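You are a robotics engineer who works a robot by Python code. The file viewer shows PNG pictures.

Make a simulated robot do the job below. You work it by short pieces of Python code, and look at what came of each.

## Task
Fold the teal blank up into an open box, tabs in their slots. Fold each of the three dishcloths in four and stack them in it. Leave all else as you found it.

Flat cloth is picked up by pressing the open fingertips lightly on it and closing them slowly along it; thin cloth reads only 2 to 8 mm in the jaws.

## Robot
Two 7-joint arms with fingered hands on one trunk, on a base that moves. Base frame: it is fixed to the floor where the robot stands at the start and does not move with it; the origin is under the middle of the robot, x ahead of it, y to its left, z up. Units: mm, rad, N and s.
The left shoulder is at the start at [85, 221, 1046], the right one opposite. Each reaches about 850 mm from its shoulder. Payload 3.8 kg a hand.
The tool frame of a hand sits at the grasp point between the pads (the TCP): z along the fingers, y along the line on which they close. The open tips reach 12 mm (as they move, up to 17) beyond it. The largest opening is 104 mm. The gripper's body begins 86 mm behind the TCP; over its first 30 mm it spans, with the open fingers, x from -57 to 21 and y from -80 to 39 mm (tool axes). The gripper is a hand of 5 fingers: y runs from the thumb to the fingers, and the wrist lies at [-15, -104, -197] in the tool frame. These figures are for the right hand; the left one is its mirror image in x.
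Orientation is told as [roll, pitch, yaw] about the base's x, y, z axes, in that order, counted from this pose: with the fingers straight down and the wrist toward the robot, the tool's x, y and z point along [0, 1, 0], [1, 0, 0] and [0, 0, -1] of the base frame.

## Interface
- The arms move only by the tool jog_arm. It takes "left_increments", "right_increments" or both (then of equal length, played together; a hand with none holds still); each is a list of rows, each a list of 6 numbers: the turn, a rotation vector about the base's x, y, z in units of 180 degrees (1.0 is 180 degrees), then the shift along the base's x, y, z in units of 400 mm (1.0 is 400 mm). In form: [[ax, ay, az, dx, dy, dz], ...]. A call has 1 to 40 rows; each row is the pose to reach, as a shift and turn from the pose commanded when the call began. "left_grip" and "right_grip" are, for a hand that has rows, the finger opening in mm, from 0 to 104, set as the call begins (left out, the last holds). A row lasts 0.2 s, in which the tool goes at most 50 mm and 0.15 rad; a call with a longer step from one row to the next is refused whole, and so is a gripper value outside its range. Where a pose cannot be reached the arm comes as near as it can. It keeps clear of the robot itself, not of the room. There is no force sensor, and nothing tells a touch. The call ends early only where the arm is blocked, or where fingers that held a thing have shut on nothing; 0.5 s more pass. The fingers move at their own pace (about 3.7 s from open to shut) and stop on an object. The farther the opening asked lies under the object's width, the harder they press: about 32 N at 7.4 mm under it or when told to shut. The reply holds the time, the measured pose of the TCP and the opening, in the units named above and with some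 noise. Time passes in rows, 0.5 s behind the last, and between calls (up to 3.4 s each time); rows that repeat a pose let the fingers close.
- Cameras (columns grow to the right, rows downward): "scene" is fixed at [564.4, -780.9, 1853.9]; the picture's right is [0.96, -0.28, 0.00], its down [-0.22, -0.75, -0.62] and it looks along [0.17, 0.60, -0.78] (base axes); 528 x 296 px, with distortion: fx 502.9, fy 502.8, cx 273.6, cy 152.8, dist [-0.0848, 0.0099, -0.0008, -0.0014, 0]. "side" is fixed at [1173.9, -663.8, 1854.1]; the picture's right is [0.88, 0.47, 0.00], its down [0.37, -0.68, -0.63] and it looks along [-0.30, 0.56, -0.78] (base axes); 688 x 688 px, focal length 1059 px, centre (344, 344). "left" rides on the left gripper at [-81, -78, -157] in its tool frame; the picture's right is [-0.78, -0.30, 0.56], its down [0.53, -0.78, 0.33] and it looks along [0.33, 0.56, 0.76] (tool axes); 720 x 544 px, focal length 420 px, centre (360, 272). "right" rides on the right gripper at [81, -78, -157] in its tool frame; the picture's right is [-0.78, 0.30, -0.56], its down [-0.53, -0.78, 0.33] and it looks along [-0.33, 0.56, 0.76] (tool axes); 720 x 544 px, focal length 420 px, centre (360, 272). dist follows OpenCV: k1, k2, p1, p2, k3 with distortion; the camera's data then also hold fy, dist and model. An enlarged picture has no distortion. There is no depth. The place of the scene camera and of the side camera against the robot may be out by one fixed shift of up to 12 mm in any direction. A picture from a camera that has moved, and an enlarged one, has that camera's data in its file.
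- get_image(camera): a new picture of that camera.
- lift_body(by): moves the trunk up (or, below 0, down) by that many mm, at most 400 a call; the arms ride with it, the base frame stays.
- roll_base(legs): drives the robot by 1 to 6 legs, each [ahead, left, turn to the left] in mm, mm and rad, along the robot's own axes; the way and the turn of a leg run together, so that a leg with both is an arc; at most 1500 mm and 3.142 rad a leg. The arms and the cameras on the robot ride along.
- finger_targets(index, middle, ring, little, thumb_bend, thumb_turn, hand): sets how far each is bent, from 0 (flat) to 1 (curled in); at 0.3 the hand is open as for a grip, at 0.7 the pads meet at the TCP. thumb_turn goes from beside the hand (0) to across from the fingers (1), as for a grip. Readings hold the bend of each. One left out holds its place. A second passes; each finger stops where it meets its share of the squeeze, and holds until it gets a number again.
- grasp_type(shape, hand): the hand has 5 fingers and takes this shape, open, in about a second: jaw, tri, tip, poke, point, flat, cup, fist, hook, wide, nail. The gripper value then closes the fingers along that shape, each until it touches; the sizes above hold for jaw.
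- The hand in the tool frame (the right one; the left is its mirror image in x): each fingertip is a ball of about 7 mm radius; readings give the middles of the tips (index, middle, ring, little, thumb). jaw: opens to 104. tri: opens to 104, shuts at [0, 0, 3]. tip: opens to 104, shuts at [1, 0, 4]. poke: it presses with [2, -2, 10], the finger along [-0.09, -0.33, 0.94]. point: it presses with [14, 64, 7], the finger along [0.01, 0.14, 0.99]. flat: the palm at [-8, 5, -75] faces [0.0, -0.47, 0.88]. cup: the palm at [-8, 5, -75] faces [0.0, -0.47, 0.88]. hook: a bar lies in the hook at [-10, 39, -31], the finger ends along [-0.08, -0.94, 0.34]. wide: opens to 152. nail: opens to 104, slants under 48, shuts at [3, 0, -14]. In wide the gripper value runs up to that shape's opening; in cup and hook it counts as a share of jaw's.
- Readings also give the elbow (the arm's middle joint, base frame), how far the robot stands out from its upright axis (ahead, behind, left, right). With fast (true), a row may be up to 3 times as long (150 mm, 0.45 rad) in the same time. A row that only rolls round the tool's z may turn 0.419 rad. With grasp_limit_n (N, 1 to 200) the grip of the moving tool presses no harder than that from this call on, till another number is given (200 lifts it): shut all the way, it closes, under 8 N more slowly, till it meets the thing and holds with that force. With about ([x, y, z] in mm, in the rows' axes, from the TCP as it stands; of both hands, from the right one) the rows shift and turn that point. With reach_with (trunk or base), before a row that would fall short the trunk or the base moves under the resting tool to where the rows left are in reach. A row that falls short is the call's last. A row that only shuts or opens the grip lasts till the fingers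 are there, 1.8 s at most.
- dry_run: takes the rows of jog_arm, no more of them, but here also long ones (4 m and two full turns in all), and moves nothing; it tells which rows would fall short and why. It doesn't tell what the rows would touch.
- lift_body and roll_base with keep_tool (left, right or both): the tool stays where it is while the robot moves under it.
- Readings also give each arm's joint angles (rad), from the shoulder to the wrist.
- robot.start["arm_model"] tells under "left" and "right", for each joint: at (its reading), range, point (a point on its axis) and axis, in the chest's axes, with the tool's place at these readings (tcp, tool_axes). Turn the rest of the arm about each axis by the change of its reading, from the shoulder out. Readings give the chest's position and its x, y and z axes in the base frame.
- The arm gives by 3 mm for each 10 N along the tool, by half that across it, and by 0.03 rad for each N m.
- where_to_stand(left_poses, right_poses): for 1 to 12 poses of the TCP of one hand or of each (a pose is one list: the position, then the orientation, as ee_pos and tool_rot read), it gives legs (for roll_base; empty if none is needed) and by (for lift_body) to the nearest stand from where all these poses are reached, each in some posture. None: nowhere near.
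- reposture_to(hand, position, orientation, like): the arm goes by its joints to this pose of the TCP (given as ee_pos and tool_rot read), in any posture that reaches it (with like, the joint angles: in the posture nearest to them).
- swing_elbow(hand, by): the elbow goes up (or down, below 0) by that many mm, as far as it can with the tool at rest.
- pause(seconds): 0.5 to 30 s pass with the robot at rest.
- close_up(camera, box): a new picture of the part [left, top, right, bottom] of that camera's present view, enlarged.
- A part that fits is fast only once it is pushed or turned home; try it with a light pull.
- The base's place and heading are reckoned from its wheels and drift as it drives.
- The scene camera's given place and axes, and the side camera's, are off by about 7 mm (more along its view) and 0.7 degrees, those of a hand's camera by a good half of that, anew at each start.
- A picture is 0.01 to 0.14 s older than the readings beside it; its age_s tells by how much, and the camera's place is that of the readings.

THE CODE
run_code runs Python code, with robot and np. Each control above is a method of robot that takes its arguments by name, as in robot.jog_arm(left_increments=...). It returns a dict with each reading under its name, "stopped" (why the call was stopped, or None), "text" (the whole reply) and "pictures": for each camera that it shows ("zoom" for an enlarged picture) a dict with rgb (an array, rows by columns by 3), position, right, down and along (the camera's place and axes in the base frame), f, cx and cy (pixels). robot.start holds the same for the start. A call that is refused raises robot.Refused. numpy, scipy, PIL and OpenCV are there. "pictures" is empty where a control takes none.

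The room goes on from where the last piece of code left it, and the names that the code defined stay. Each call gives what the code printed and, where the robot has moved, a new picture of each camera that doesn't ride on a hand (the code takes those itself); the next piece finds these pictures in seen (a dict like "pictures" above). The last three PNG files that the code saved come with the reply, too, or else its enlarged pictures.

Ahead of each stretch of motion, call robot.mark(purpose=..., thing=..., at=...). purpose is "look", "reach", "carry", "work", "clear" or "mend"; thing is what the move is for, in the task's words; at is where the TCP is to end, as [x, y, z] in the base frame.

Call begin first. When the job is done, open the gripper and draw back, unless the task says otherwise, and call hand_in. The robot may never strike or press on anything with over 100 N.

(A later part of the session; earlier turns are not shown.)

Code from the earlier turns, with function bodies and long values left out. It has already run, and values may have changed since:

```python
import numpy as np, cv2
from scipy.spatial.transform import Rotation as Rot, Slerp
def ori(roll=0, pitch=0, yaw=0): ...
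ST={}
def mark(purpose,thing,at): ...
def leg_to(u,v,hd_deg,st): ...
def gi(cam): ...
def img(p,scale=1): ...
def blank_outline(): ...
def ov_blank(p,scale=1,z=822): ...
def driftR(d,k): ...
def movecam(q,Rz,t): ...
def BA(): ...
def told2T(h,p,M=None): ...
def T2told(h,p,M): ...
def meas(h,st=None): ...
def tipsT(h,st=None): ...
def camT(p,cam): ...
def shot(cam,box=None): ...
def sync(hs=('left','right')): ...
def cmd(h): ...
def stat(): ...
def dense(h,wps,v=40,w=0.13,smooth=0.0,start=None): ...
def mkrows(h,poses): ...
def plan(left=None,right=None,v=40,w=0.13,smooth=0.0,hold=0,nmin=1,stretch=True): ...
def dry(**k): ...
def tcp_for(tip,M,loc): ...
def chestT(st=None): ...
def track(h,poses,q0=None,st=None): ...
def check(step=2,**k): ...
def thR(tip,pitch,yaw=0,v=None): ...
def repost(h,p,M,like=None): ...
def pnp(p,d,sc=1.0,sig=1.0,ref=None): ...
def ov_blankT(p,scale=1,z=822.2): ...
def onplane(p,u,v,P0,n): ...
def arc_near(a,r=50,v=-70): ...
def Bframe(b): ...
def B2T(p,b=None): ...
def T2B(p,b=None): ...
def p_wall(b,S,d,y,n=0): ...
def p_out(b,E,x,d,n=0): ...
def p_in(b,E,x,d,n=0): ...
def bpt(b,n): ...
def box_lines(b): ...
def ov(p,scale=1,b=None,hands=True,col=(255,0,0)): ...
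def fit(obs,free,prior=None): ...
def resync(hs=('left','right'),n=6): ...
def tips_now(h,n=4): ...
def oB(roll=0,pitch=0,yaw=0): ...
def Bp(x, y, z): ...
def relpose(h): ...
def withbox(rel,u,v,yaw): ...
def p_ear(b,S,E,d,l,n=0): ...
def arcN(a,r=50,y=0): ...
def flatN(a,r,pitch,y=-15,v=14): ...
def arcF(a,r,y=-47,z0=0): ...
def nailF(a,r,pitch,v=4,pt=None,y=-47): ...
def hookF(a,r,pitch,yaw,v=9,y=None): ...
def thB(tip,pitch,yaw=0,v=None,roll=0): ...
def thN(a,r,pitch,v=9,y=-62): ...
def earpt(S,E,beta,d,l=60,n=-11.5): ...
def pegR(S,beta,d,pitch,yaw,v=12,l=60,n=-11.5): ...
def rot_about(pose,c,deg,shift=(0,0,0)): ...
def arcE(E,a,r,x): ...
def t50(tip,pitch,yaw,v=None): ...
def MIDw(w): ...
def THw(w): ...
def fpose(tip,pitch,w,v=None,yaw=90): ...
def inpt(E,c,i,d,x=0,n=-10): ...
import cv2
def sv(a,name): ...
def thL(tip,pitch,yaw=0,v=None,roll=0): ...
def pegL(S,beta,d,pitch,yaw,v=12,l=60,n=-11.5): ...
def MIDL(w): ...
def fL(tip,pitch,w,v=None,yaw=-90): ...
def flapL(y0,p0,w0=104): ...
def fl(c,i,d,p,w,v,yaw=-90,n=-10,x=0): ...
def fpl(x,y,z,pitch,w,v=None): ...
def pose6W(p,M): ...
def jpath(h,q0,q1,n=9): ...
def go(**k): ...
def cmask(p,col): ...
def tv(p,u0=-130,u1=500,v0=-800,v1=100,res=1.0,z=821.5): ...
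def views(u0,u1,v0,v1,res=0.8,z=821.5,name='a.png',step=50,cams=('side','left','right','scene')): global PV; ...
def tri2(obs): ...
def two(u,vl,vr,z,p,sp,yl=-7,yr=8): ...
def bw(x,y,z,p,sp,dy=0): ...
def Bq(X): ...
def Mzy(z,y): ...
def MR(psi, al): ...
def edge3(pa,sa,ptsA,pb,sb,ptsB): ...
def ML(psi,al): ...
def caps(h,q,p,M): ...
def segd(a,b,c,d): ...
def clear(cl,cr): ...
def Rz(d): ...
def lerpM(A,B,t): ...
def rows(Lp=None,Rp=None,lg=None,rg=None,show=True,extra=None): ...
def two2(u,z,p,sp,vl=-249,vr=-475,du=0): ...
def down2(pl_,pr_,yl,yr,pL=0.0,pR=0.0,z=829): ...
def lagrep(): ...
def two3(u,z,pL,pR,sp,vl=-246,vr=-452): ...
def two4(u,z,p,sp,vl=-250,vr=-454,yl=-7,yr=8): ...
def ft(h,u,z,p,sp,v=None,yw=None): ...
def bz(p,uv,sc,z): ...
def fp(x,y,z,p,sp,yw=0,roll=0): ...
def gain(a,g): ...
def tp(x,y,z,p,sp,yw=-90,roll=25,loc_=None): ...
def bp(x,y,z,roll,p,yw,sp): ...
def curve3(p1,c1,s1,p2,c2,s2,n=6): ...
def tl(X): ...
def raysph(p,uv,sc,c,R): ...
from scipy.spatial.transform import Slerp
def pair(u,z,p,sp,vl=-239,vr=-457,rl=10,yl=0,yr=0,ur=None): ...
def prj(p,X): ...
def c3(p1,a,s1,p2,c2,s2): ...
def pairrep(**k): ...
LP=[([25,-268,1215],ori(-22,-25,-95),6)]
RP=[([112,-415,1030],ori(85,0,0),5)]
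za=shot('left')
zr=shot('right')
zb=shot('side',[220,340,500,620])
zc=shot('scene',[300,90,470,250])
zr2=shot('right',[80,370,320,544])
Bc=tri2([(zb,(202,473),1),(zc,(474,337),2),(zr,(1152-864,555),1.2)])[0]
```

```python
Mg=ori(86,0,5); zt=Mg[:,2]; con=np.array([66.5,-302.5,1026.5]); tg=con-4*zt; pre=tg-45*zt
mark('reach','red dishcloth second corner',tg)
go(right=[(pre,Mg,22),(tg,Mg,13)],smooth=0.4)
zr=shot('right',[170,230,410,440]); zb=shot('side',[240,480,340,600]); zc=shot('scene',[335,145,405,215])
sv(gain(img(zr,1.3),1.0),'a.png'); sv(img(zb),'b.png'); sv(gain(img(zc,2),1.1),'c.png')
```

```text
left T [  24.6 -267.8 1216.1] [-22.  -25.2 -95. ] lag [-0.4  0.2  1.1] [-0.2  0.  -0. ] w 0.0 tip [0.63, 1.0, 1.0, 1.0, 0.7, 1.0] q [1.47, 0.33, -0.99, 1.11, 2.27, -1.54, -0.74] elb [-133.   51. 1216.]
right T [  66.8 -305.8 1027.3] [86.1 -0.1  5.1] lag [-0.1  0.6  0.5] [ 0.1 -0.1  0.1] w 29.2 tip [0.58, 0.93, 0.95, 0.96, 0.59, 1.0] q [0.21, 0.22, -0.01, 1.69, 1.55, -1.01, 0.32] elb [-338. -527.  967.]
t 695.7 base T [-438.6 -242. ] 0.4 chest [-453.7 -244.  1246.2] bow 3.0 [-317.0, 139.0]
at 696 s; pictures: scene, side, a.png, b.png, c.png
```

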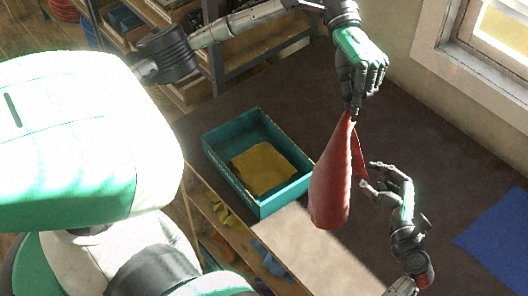

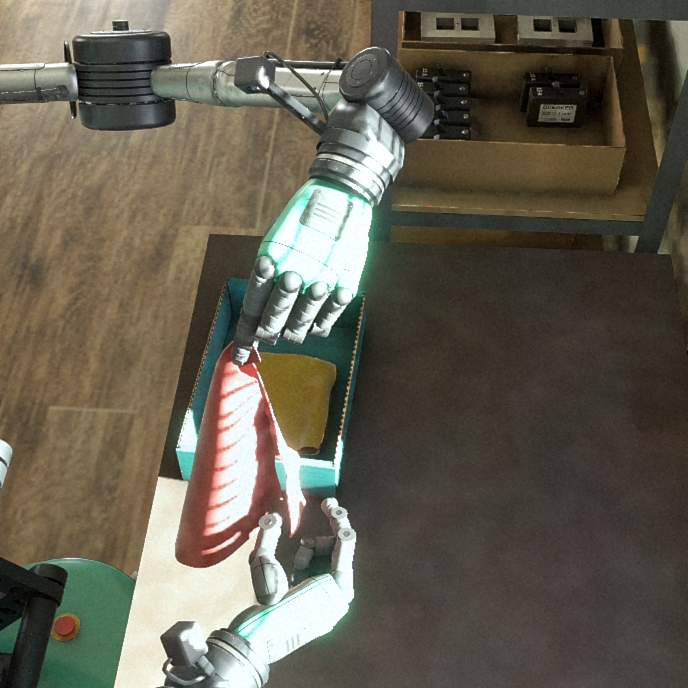

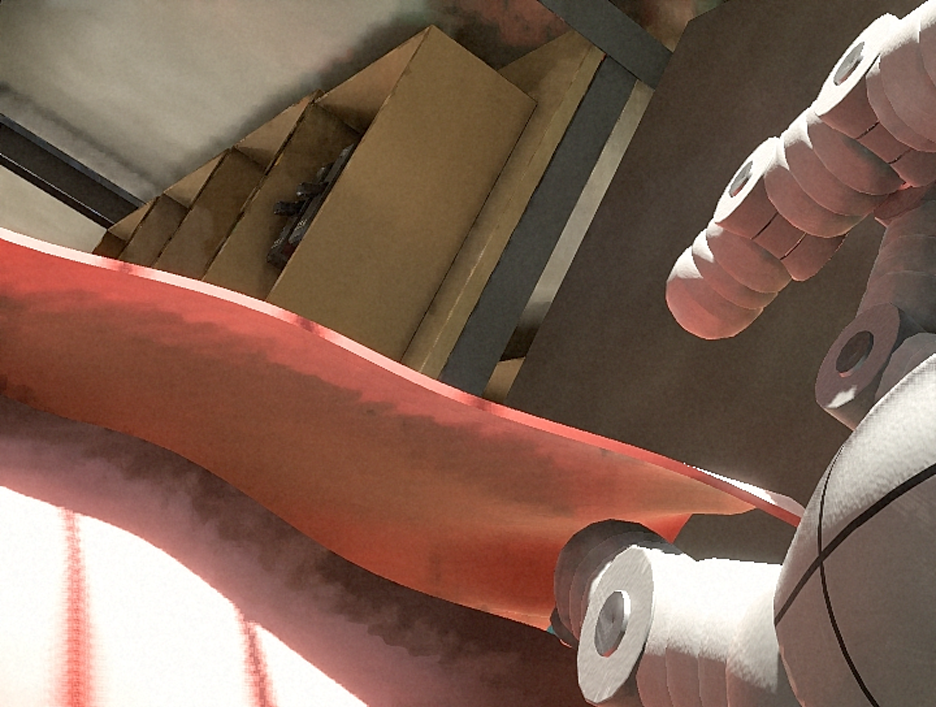

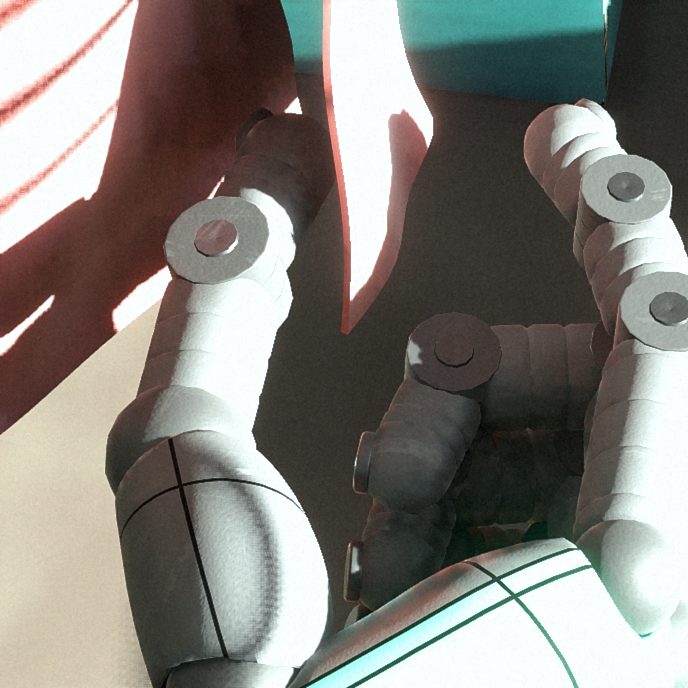

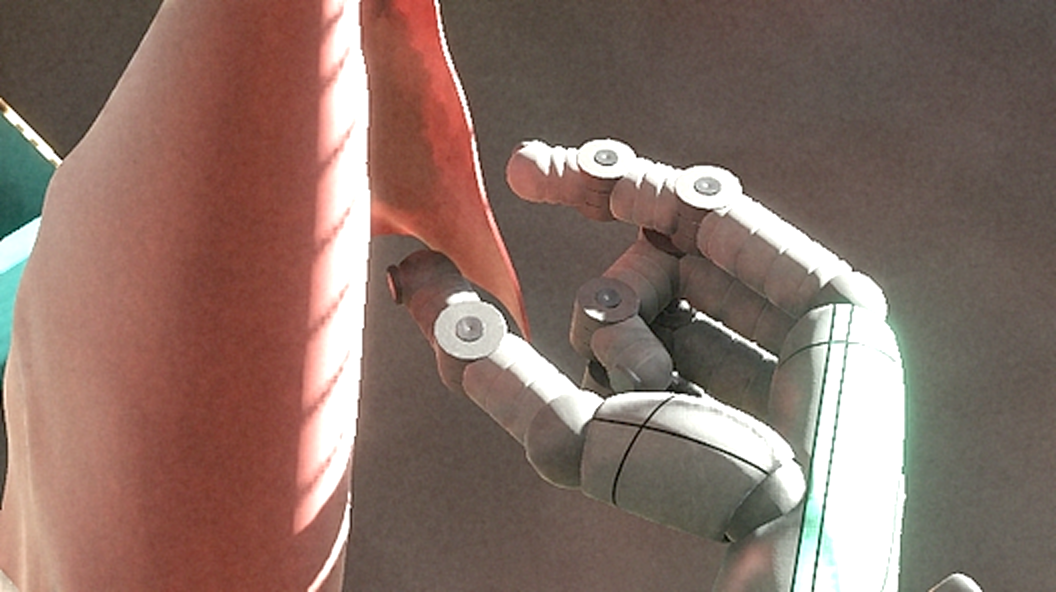

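```python
p,M=meas('right')
Bc,e=tri2([(zb,(346,333),1),(zc,(529,338),2)]); I_,e2=tri2([(zb,(562,143),1),(zc,(537,172),2)]); T_,e3=tri2([(zb,(285,152),1),(zc,(428,280),2)])
mid=(I_+T_)/2; print(Bc,e,I_,e2,T_,e3,'mid',mid,'told mid',tipsT('right')[[0,4]].mean(0).round(1))
print('corner rel',((Bc-mid)@M).round(1))
for a in [(500,245),(482,185),(468,110)]: X,e=c3(zc,a,2,zb,[(346,333),(343,220),(330,100),(327,0)],1); print('top',((X-mid)@M).round(1),e)
for a in [(440,250),(410,235)]: X,e=c3(zc,a,2,zb,[(346,333),(395,260),(405,200),(432,125),(405,50),(400,0)],1); print('low',((X-mid)@M).round(1),e)
```

```text
[  56.  -327.3 1018.2] [0.5, 0.5] [  87.4 -298.5 1028.6] [0.2, 0.2] [  44.3 -303.1 1028.5] [0.5, 0.5] mid [  65.8 -300.8 1028.5] told mid [  66.3 -302.5 1027. ]
corner rel [-12.1 -12.2 -24.8]
top [ 14.9 -12.3 -13.2] [0.0, 0.0]
top [ 32.  -12.8  -6.5] [0.0, 0.0]
top [ 48.6 -11.3  -1.6] [3.8, 3.8]
low [-17.4  -1.3  10.1] [0.1, 0.1]
low [-21.4   0.2  20.2] [0.0, 0.0]
at 696 s; pictures: none, as the robot has not moved
```

```python
p,M=cmd('right')
try: rows(Rp=[(p+np.array([-3,-2,0]),M)]*5,rg=0)
except Exception as e: print(e)
def swing(l1,Ml1,r1,Mr1,n=14,d1=None):
    (l0,Ml0),(r0,Mr0)=cmd('left'),cmd('right'); l1=np.array(l1,float); r1=np.array(r1,float)
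    a0=r0-l0; a1=r1-l1; d0=np.linalg.norm(a0); d1=np.linalg.norm(a1); u0=a0/d0; u1=a1/d1
    ax=np.cross(u0,u1); ang=np.arctan2(np.linalg.norm(ax),u0@u1); ax/=np.linalg.norm(ax)
    SL=Slerp([0,1],Rot.from_matrix([Ml0,Ml1])); SR=Slerp([0,1],Rot.from_matrix([Mr0,Mr1])); L=[];R_=[]
    for i in range(1,n+1):
        t=i/n; t=0.35*t+0.65*(3*t*t-2*t**3); c=(l0+r0)/2*(1-t)+(l1+r1)/2*t; a=Rot.from_rotvec(ax*ang*t).apply(u0)*(d0*(1-t)+d1*t)
        L.append((c-a/2,SL(t).as_matrix())); R_.append((c+a/2,SR(t).as_matrix()))
    return L,R_
SLp,SRp=swing([0,-244,1100],ori(-12,-10,0),[0,-450,1100],ori(12,-10,0),n=17)
for h,ps in (('left',SLp),('right',SRp)):
    o=track(h,ps); print(h)
    for i in range(0,len(o),2): print(' ',i,ps[i][0].round(),np.round(o[i][0],2).tolist(),'err',round(o[i][1],1),'elb',o[i][2].round())
    print('max rot step',max(np.linalg.norm(Rot.from_matrix(ps[i+1][1]@ps[i][1].T).as_rotvec()) for i in range(len(ps)-1)))
zr=shot('right',[170,230,410,440]); sv(img(zr,1.0),'a.png')
```

```text
left T [  24.6 -267.7 1216. ] [-22.  -25.2 -95. ] lag [-0.4  0.3  1. ] [-0.2  0.  -0. ] w 0.0 tip [0.63, 1.0, 1.0, 1.0, 0.7, 1.0] q [1.47, 0.33, -0.99, 1.11, 2.27, -1.54, -0.74] elb [-133.   51. 1216.]
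right T [  64.  -308.8 1027.5] [86.  -0.2  5.1] lag [ 0.1 -0.4  0.7] [ 0.  -0.2  0.1] w 0.0 tip [0.67, 0.93, 0.95, 0.96, 0.7, 1.0] q [0.2, 0.22, -0.0, 1.7, 1.56, -1.01, 0.32] elb [-340. -528.  967.]
t 697.2 base T [-438.6 -242. ] 0.4 chest [-453.7 -243.9 1246.2] bow 3.0 [-317.0, 139.0]
left
  0 [  24. -266. 1214.] [1.46, 0.36, -0.99, 1.16, 2.25, -1.5, -0.7] err 0.0 elb [-139.   67. 1214.]
  2 [  21. -260. 1209.] [1.43, 0.48, -1.0, 1.35, 2.2, -1.35, -0.55] err 0.0 elb [-151.   99. 1207.]
  4 [  17. -252. 1200.] [1.41, 0.63, -1.03, 1.57, 2.09, -1.17, -0.33] err 0.0 elb [-171.  136. 1205.]
  6 [  12. -244. 1186.] [1.42, 0.77, -1.09, 1.8, 1.89, -0.99, -0.01] err 0.0 elb [-194.  169. 1211.]
  8 [   9. -238. 1168.] [1.46, 0.86, -1.17, 1.99, 1.57, -0.9, 0.43] err 0.0 elb [-210.  189. 1220.]
  10 [   5. -236. 1147.] [1.47, 0.87, -1.22, 2.14, 1.2, -0.99, 0.89] err 0.0 elb [-211.  190. 1222.]
  12 [   3. -237. 1127.] [1.47, 0.8, -1.27, 2.21, 0.94, -1.19, 1.23] err 0.0 elb [-198.  175. 1220.]
  14 [   1. -241. 1110.] [1.48, 0.71, -1.33, 2.23, 0.8, -1.38, 1.45] err 0.0 elb [-181.  153. 1217.]
  16 [  -0. -244. 1100.] [1.48, 0.63, -1.37, 2.21, 0.74, -1.51, 1.57] err 0.0 elb [-169.  135. 1215.]
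max rot step 0.13486724033580394
right
  0 [  63. -314. 1027.] [0.18, 0.24, -0.0, 1.73, 1.53, -1.01, 0.33] err 0.0 elb [-348. -528.  967.]
  2 [  58. -330. 1028.] [0.17, 0.31, 0.01, 1.8, 1.46, -1.02, 0.38] err 0.0 elb [-352. -547.  972.]
  4 [  51. -353. 1032.] [0.16, 0.4, 0.02, 1.9, 1.36, -1.05, 0.45] err 0.0 elb [-356. -572.  980.]
  6 [  42. -378. 1040.] [0.15, 0.5, 0.04, 2.01, 1.24, -1.1, 0.52] err 0.0 elb [-359. -599.  993.]
  8 [  32. -401. 1052.] [0.16, 0.6, 0.06, 2.12, 1.12, -1.18, 0.59] err 0.0 elb [-359. -624. 1008.]
  10 [  22. -421. 1066.] [0.18, 0.69, 0.06, 2.22, 1.01, -1.27, 0.65] err 0.0 elb [-356. -646. 1026.]
  12 [  13. -436. 1080.] [0.23, 0.77, 0.04, 2.3, 0.92, -1.37, 0.7] err 0.0 elb [-348. -663. 1044.]
  14 [   5. -445. 1092.] [0.29, 0.83, 0.0, 2.36, 0.86, -1.45, 0.73] err 0.0 elb [-340. -674. 1060.]
  16 [   0. -450. 1100.] [0.33, 0.87, -0.03, 2.39, 0.82, -1.51, 0.74] err 0.0 elb [-333. -680. 1071.]
max rot step 0.10214318869542635
at 698 s; pictures: scene, side, a.png
```

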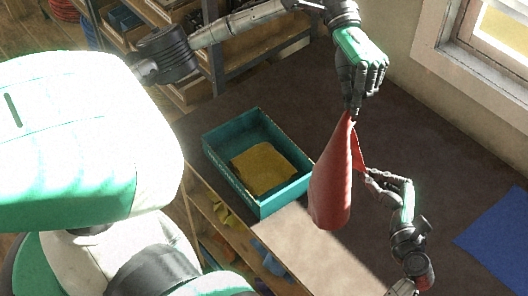

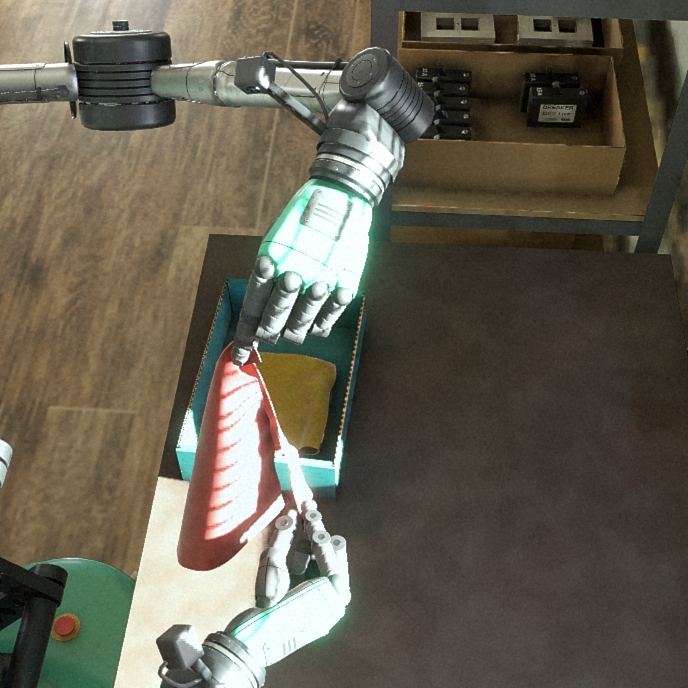

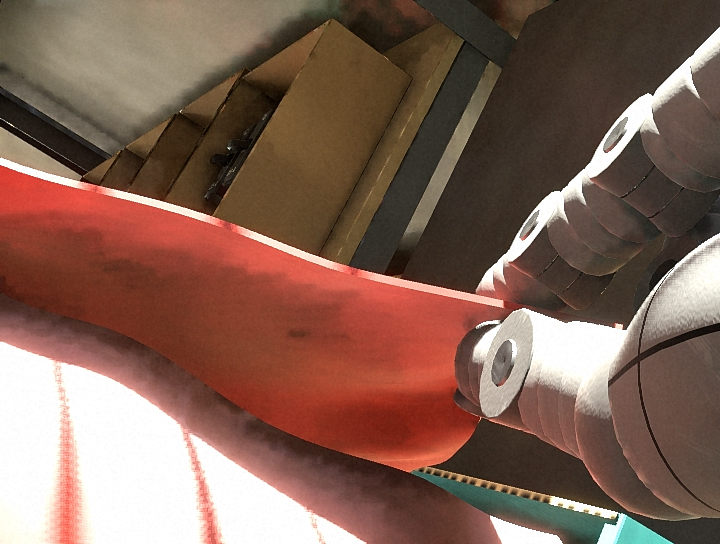

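```python
mark('carry','red dishcloth',[0,-450,1100])
rows(Lp=SLp,Rp=SRp)
za=shot('left'); zr=shot('right'); zc=shot('scene',[270,110,470,296])
sv(gain(np.hstack([img(za,1.2),img(zr,1.2)]),1.0),'a.png'); sv(gain(img(zc,2),1.1),'c.png')
```

```text
left T [  -0.1 -243.5 1101. ] [-12.1 -10.3   0.1] lag [-0.1  0.5  1. ] [-0.1 -0.3  0.1] w 0.0 tip [0.63, 1.0, 1.0, 1.0, 0.7, 1.0] q [1.57, 0.64, -1.44, 2.22, 0.77, -1.47, 1.62] elb [-166.  130. 1235.]
right T [  -0.2 -449.7 1100.3] [ 12.2 -10.    0. ] lag [-0.2  0.3  0.3] [ 0.2 -0.   0.1] w 0.0 tip [0.78, 1.0, 1.0, 1.0, 0.82, 1.0] q [0.35, 0.9, -0.05, 2.38, 0.84, -1.49, 0.76] elb [-328. -691. 1078.]
t 701.7 base T [-438.6 -242. ] 0.4 chest [-453.9 -244.1 1246.6] bow 3.0 [-317.0, 139.0]
at 702 s; pictures: scene, side, a.png, c.png
```

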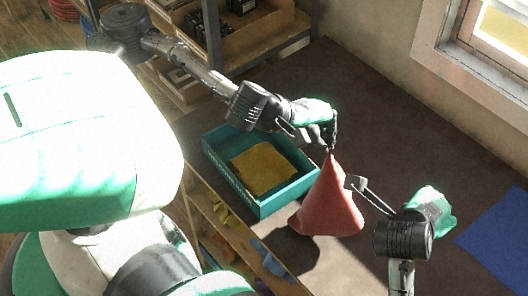

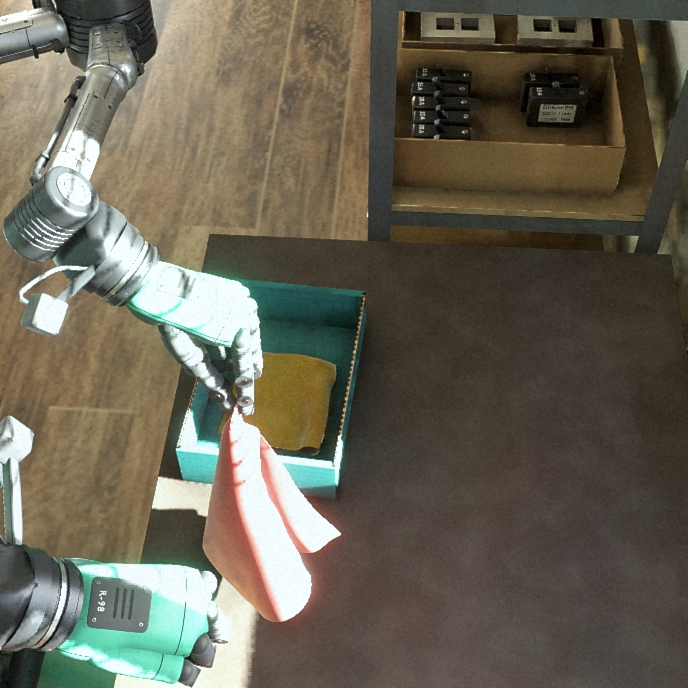

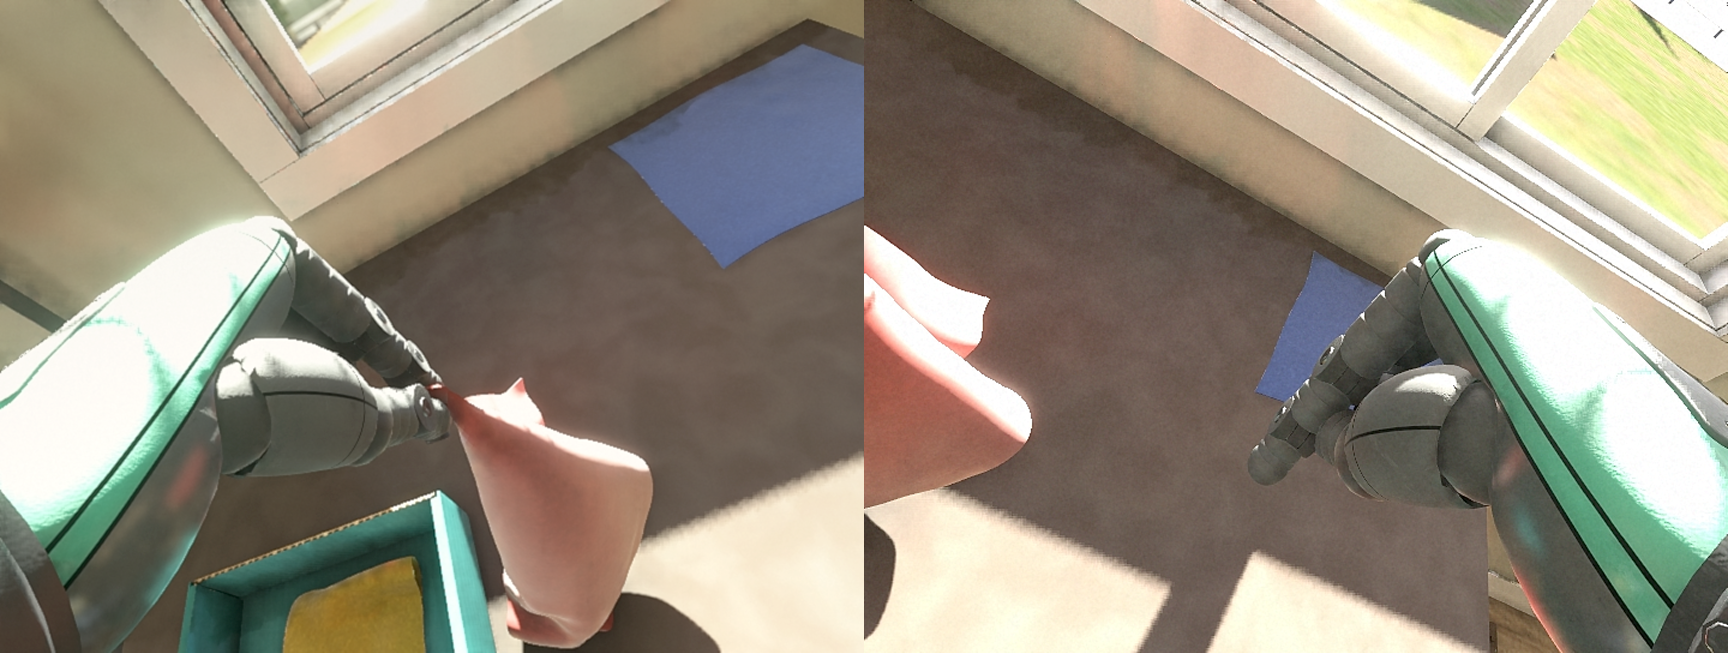

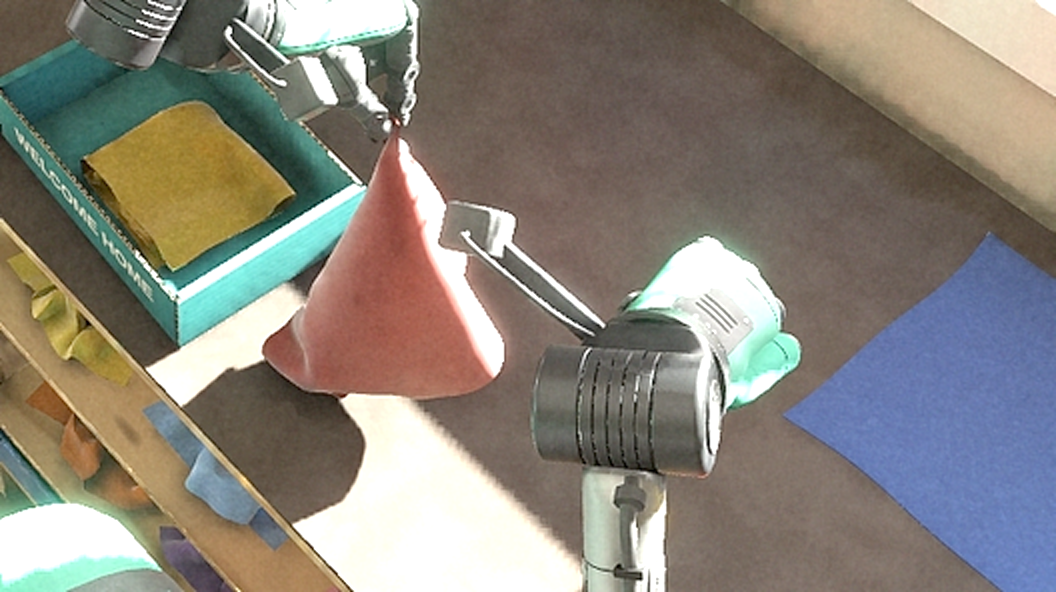

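```python
zb=shot('side',[170,380,430,640])
sv(gain(img(zb),0.85),'b.png')
print(np.round(ST['right_fingertips'],1), np.round(ST['left_fingertips'],1))
X,e=tri2([(za,(520,378),1.2),(zr,(990-864,297),1.2)]); print(X,e,np.linalg.norm(X-meas('left')[0]))
z1=shot('left',[300,270,580,544]); sv(gain(img(z1,1.2),0.9),'a.png')
```

```text
[[  6.2 -19.6  -7.1]
 [ -9.1   0.  -58.3]
 [-25.   -5.  -64. ]
 [-36.5  -6.  -69.3]
 [ -4.4  10.4  -3.6]] [[ -1.2  11.6   5.5]
 [  7.7  -1.9 -58.3]
 [ 24.4  -3.1 -64.9]
 [ 36.9  -5.  -70.4]
 [  0.9  -3.3   4.1]]
[ 103.4 -270.5  935.4] [5.4, 5.4] 197.12132000397332
at 706 s; pictures: b.png, a.png
```

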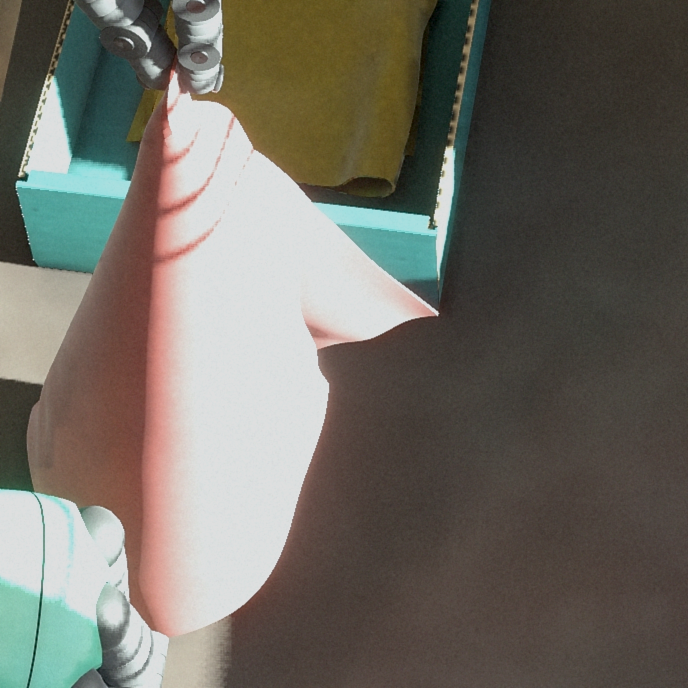

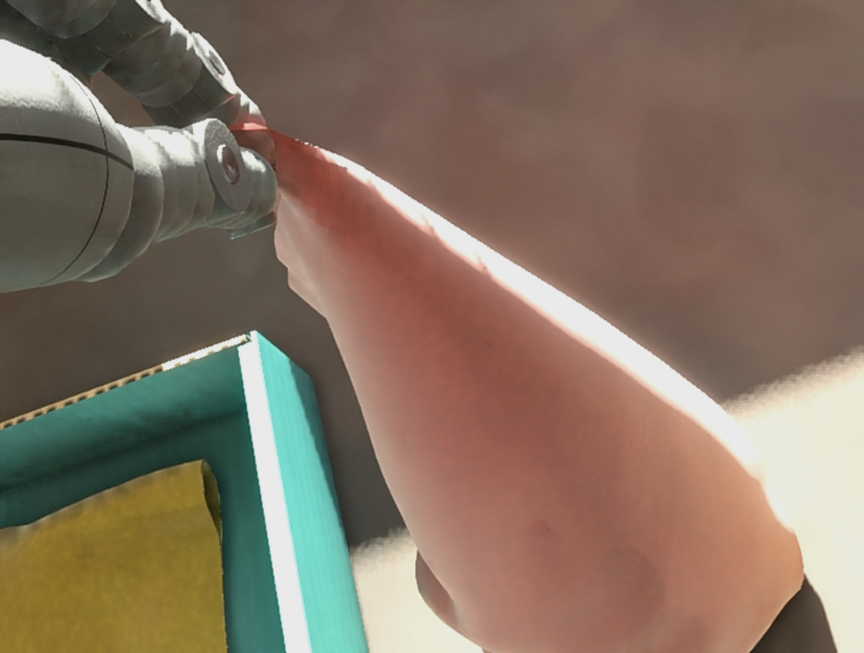

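```python
zb=shot('side',[205,385,295,475]); zc=shot('scene',[305,130,365,190]); z1=shot('left',[320,290,440,400]); zr=shot('right')
sv(np.hstack([gain(img(zb),0.8),cv2.resize(img(z1),(911,688))]),'b.png'); sv(img(zc,2),'c.png'); sv(img(zr),'a.png')
```

```text
at 706 s; pictures: b.png, c.png, a.png
```

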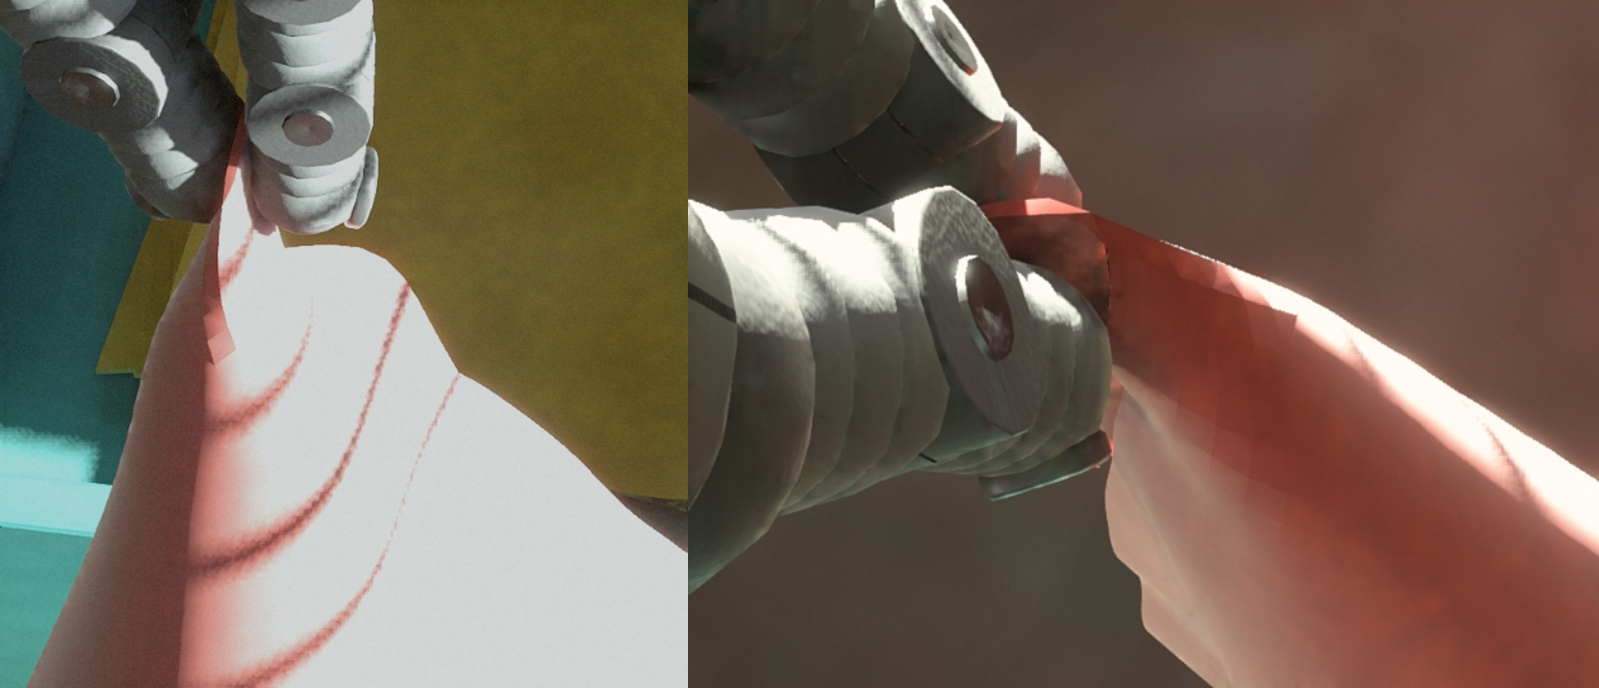

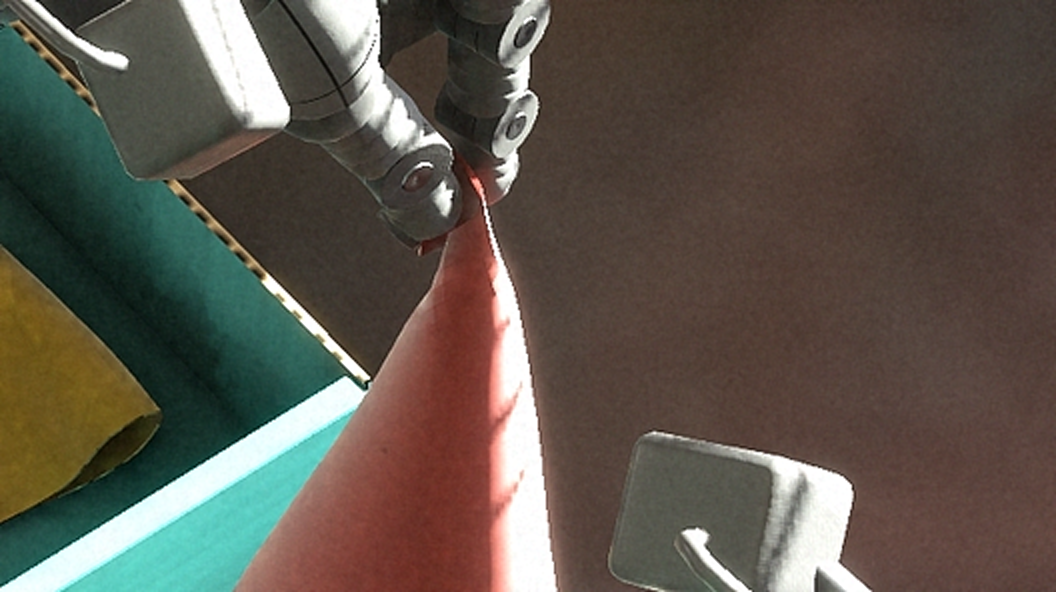

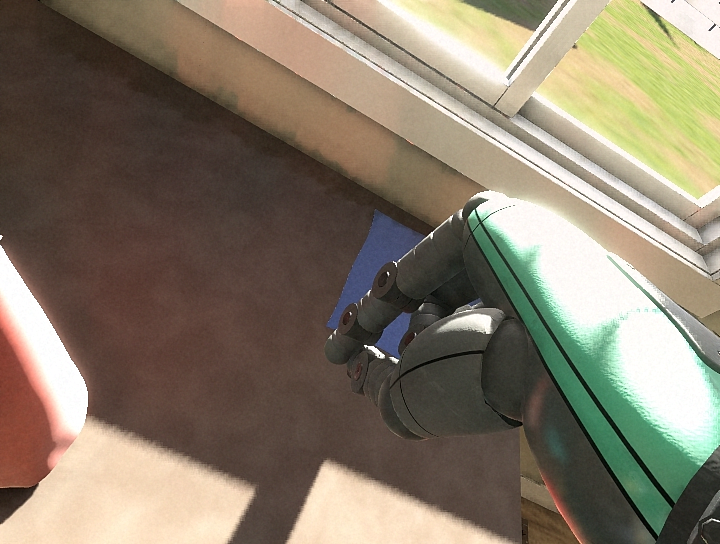

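```python
mark('mend','red dishcloth edge',[70,-300,1085])
LP=[([8,-250,1165],ori(-15,-15,-25),16),([25,-262,1190],ori(-18,-22,-80),6)]; RP=[([50,-440,1095],ori(50,-4,0),10),([75,-400,1085],ori(86,0,0),10)]
pairrep(left=LP,right=RP,smooth=0.5); check(step=5,left=LP,right=RP,smooth=0.5)
try: go(left=LP,right=RP,smooth=0.5,rg=24,nmin=13)
except Exception as e: print(e)
```

```text
[   2. -245. 1115.] [   8. -448. 1099.] d 204 cams 143 camL-R 268 camR-L 246
[   6. -248. 1146.] [  24. -445. 1098.] d 204 cams 210 camL-R 311 camR-L 250
[  10. -251. 1168.] [  40. -442. 1096.] d 206 cams 280 camL-R 346 camR-L 262
[  14. -254. 1174.] [  54. -434. 1094.] d 201 cams 341 camL-R 365 camR-L 276
[  18. -257. 1180.] [  62. -421. 1090.] d 192 cams 389 camL-R 372 camR-L 283
[  23. -260. 1187.] [  71. -407. 1087.] d 184 cams 428 camL-R 374 camR-L 288
[  25. -262. 1190.] [  75. -400. 1085.] d 180 cams 445 camL-R 373 camR-L 291
left
  0 [   2. -245. 1115.] [1.58, 0.7, -1.41, 2.22, 0.82, -1.36, 1.51] err 0.0 elb [-177.  150. 1239.] d 330
  5 [  12. -253. 1171.] [1.55, 0.84, -1.27, 2.06, 1.34, -0.89, 0.7] err 0.0 elb [-204.  183. 1238.] d 371
  10 [  23. -260. 1187.] [1.39, 0.62, -1.04, 1.6, 2.03, -1.12, -0.36] err 0.0 elb [-171.  134. 1200.] d 476
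  11 [  25. -262. 1190.] [1.39, 0.54, -1.01, 1.47, 2.1, -1.23, -0.51] err 0.0 elb [-161.  115. 1199.] d 500
right
  0 [   8. -448. 1099.] [0.3, 0.86, 0.01, 2.34, 0.9, -1.44, 0.73] err 0.0 elb [-338. -679. 1067.] d 299
  5 [  48. -440. 1095.] [0.26, 0.64, 0.14, 2.03, 1.26, -1.26, 0.58] err 0.0 elb [-337. -635. 1024.] d 379
  10 [  71. -407. 1087.] [0.23, 0.37, 0.18, 1.81, 1.52, -1.14, 0.48] err 0.0 elb [-338. -568.  983.] d 430
  11 [  75. -400. 1085.] [0.23, 0.31, 0.19, 1.76, 1.57, -1.12, 0.45] err 0.0 elb [-338. -552.  977.] d 441
left T [  24.7 -262.  1191.5] [-18.2 -22.  -80.1] lag [-0.3  0.   1.5] [-0.   0.1 -0.2] w 0.0 tip [0.62, 1.0, 1.0, 1.0, 0.7, 1.0] q [1.42, 0.56, -1.06, 1.48, 2.14, -1.21, -0.52] elb [-158.  113. 1207.]
right T [  75.1 -400.1 1085.1] [86.3  0.1  0.1] lag [ 0.1 -0.1  0.1] [0.3 0.1 0.1] w 24.8 tip [0.6, 0.93, 0.95, 0.96, 0.61, 1.0] q [0.24, 0.33, 0.18, 1.75, 1.59, -1.1, 0.46] elb [-332. -563.  980.]
t 708.8 base T [-438.6 -242. ] 0.4 chest [-453.5 -244.2 1246.8] bow 3.0 [-317.0, 139.0]
at 709 s; pictures: scene, side
```

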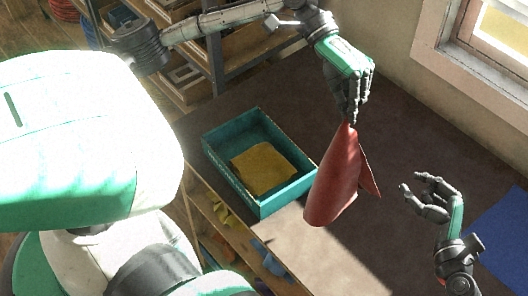

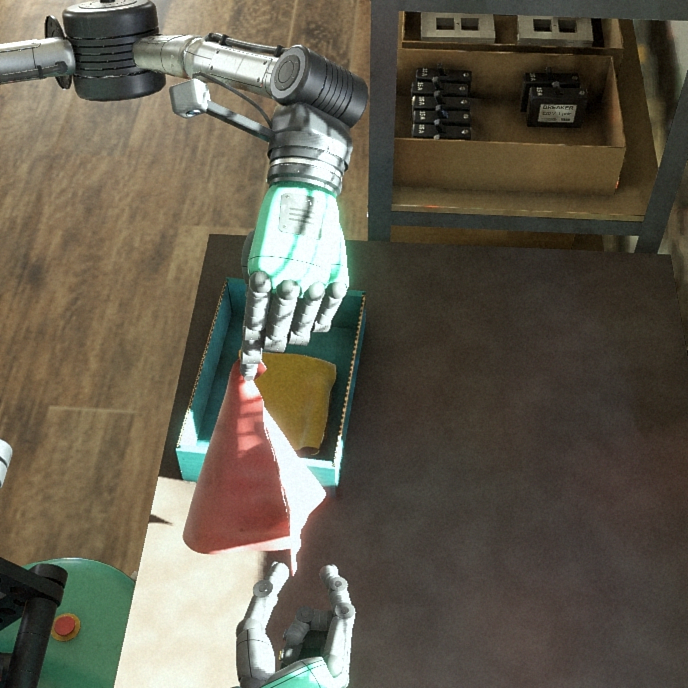

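```python
za=shot('left'); zr=shot('right'); zb=shot('side',[160,340,420,600]); zc=shot('scene',[290,90,460,250])
sv(gain(np.hstack([img(za,1.2),img(zr,1.2)]),1.0),'a.png'); sv(gain(img(zb),0.9),'b.png'); sv(gain(img(zc,2),1.1),'c.png')
```

```text
at 710 s; pictures: a.png, b.png, c.png
```

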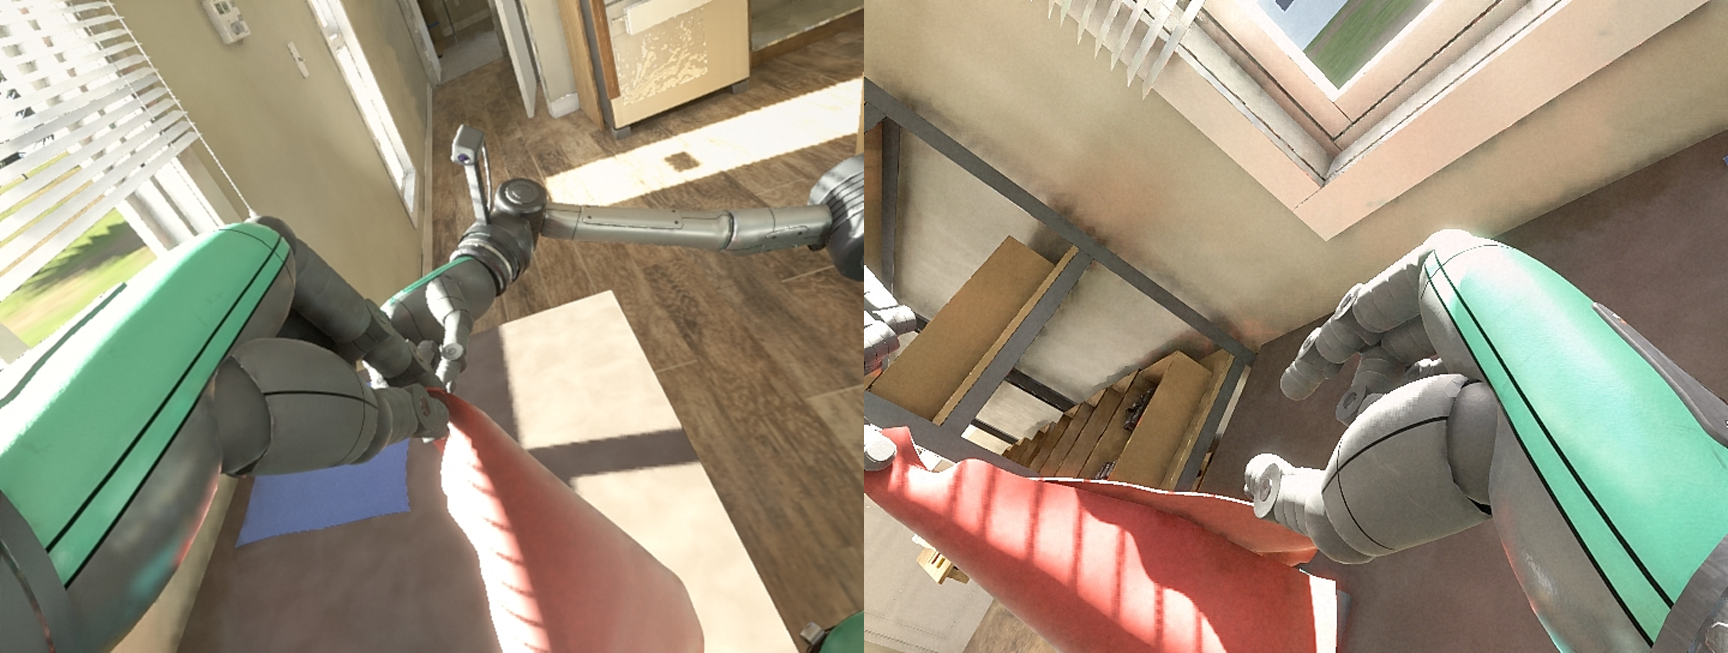

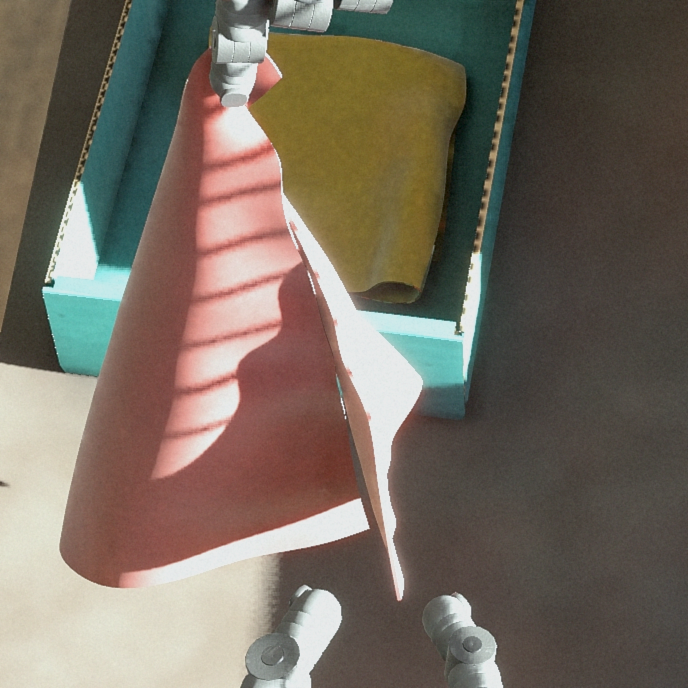

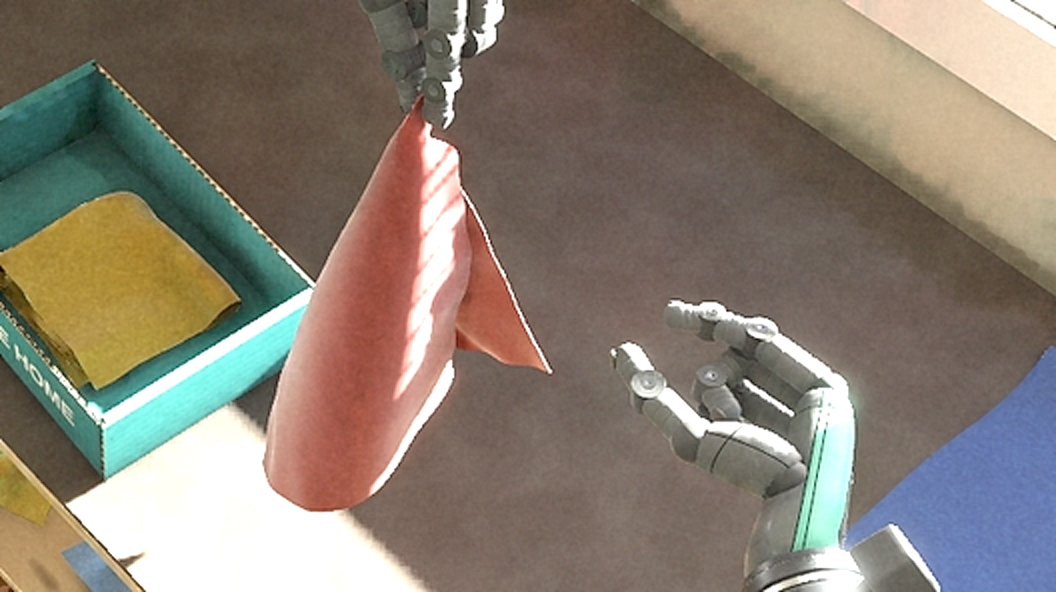

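```python
g=meas('left')[0]
Bc,e=tri2([(zb,(399,600),1),(zc,(551,373),2)]); print('B',Bc,e,np.linalg.norm(Bc-g))
Be=[(399,600),(385,520),(368,440),(345,375),(318,305),(285,200)]
for a in [(535,345),(515,300),(497,258),(480,215),(466,190)]:
    X,e=c3(zc,a,2,zb,Be,1); print('Bedge',X,e,round(np.linalg.norm(X-g)),round(np.linalg.norm(X-Bc)))
for a in [(1240,500),(1190,492),(1130,485),(1080,480)]:
    X,e=c3(zr,(a[0]-864,a[1]),1.2,zc,[(551,373),(535,345),(515,300),(497,258),(480,215),(466,190)],2); print('Bedge r',X,e,round(np.linalg.norm(X-g)),round(np.linalg.norm(X-Bc)))
De=[(369,528),(352,450),(338,390),(315,300),(285,205),(280,160),(250,105)]
print('D',tri2([(zb,(369,528),1),(zr,(1336-864,581),1.2)]))
for a in [(1290,565),(1230,545),(1170,512),(1120,495),(1060,482),(980,460)]:
    X,e=c3(zr,(a[0]-864,a[1]),1.2,zb,De,1); print('Dedge',X,e,round(np.linalg.norm(X-g)))
```

```text
B [  74.9 -346.2 1000.2] [0.6, 0.6] 214.96423189146364
Bedge [  71.6 -334.4 1016.5] [0.1, 0.1] 195 20
Bedge [  65.4 -318.7 1048.1] [0.0, 0.0] 159 56
Bedge [  56.7 -307.1 1081.4] [0.1, 0.1] 123 92
Bedge [  47.3 -297.3 1116.3] [0.1, 0.1] 86 129
Bedge [  42.4 -289.2 1132.7] [0.0, 0.0] 67 148
Bedge r [  64.4 -319.8 1049.2] [0.1, 0.1] 159 57
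Bedge r [  58.8 -311.  1072.2] [0.0, 0.0] 133 82
Bedge r [  50.3 -305.1 1099.1] [0.0, 0.0] 105 110
Bedge r [  43.3 -301.6 1119.9] [0.0, 0.0] 84 132
D (array([  57.6, -293.3,  952.8]), [0.3, 0.3])
Dedge [  54.4 -288.8  985.9] [0.0, 0.0] 209
Dedge [  50.3 -284.2 1025.7] [0.0, 0.0] 169
Dedge [  49.8 -293.8 1070.4] [0.0, 0.0] 128
Dedge [  46.9 -291.6 1097.1] [0.0, 0.0] 101
Dedge [  41.5 -285.7 1123.9] [0.1, 0.1] 74
Dedge [  36.5 -276.7 1157.9] [0.0, 0.0] 39
at 710 s; pictures: none, as the robot has not moved
```

```python
LP=[([25,-262,1185],ori(-8,10,-125),6),([15,-262,1180],ori(0,22,-165),6),([10,-262,1180],ori(0,25,-205),6)]
check(step=3,left=LP,smooth=0.5)
P=plan(left=LP,smooth=0.5); r=robot.dry_run(left_increments=mkrows('left',P['left'])); print(len(P['left']),r['text'][:600])
# flipped-hand poses for the fold
q=track('left',P['left'])[-1][0]
seq=[([0,-244,1100],ori(12,25,-180)),([8,-239,1068],ori(10,22,-180)),([50,-239,1022],ori(10,20,-180)),([105,-239,975],ori(10,18,-180)),([160,-239,935],ori(10,15,-180)),([125,-241,924],ori(10,18,-180)),([85,-241,891],ori(10,24,-180)),([41,-241,846],ori(10,35,-180))]
for (p,M),o in zip(seq,track('left',[(np.array(p,float),M) for p,M in seq],q0=q)): print(p,np.round(o[0],2).tolist(),round(o[1],1),o[2].round(),round(o[3]))
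```

```text
left
  0 [  25. -262. 1189.] [1.47, 0.5, -1.08, 1.39, 2.14, -1.32, -0.6] err 0.0 elb [-151.  102. 1218.] d 515
  3 [  25. -262. 1187.] [1.62, 0.3, -1.16, 1.15, 2.09, -1.61, -0.83] err 0.0 elb [-132.   46. 1255.] d 553
  6 [  25. -262. 1185.] [1.76, 0.13, -1.31, 0.97, 2.06, -1.81, -1.09] err 0.0 elb [-129.   -6. 1293.] d 577
  9 [  21. -262. 1183.] [1.87, 0.1, -1.47, 1.01, 2.12, -1.83, -1.41] err 0.0 elb [-134.  -13. 1318.] d 571
  12 [  16. -262. 1180.] [1.96, 0.13, -1.58, 1.15, 2.14, -1.79, -1.73] err 0.0 elb [-141.   -5. 1341.] d 552
  15 [  13. -262. 1180.] [2.03, 0.14, -1.66, 1.22, 2.17, -1.79, -2.08] err 0.0 elb [-148.   -3. 1358.] d 542
  18 [  10. -262. 1180.] [2.1, 0.15, -1.74, 1.3, 2.18, -1.78, -2.45] err 0.0 elb [-156.    1. 1374.] d 531
19 every row is in reach
left fingertips at the last pose, as now bent (base frame): [[830.0, -255.0, 1171.0], [815.0, -264.0, 1234.0], [813.0, -281.0, 1241.0], [812.0, -293.0, 1247.0], [841.0, -257.0, 1179.0]]
[0, -244, 1100] [1.98, 0.38, -1.8, 1.57, 2.18, -1.44, -2.15] 0.0 [-153.   67. 1338.] 481
[8, -239, 1068] [1.93, 0.34, -1.83, 1.5, 2.17, -1.45, -2.18] 0.0 [-145.   57. 1323.] 495
[50, -239, 1022] [1.81, 0.24, -1.86, 1.24, 2.16, -1.47, -2.32] 0.0 [-132.   27. 1291.] 539
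[105, -239, 975] [1.66, 0.02, -1.88, 0.74, 2.15, -1.57, -2.57] 0.0 [-126.  -37. 1246.] 600
[160, -239, 935] [1.51, -0.22, -1.86, 0.19, 2.08, -1.64, -2.83] 35.3 [-142. -106. 1204.] 667
[125, -241, 924] [1.48, -0.24, -1.86, 0.2, 2.06, -1.63, -2.81] 2.0 [-145. -112. 1198.] 625
[85, -241, 891] [1.55, 0.13, -1.9, 1.0, 1.97, -1.31, -2.46] 0.1 [-127.   -5. 1214.] 573
[41, -241, 846] [1.56, 0.26, -2.02, 1.41, 1.69, -1.0, -2.14] 0.0 [-131.   35. 1214.] 510
at 711 s; pictures: scene, side
```

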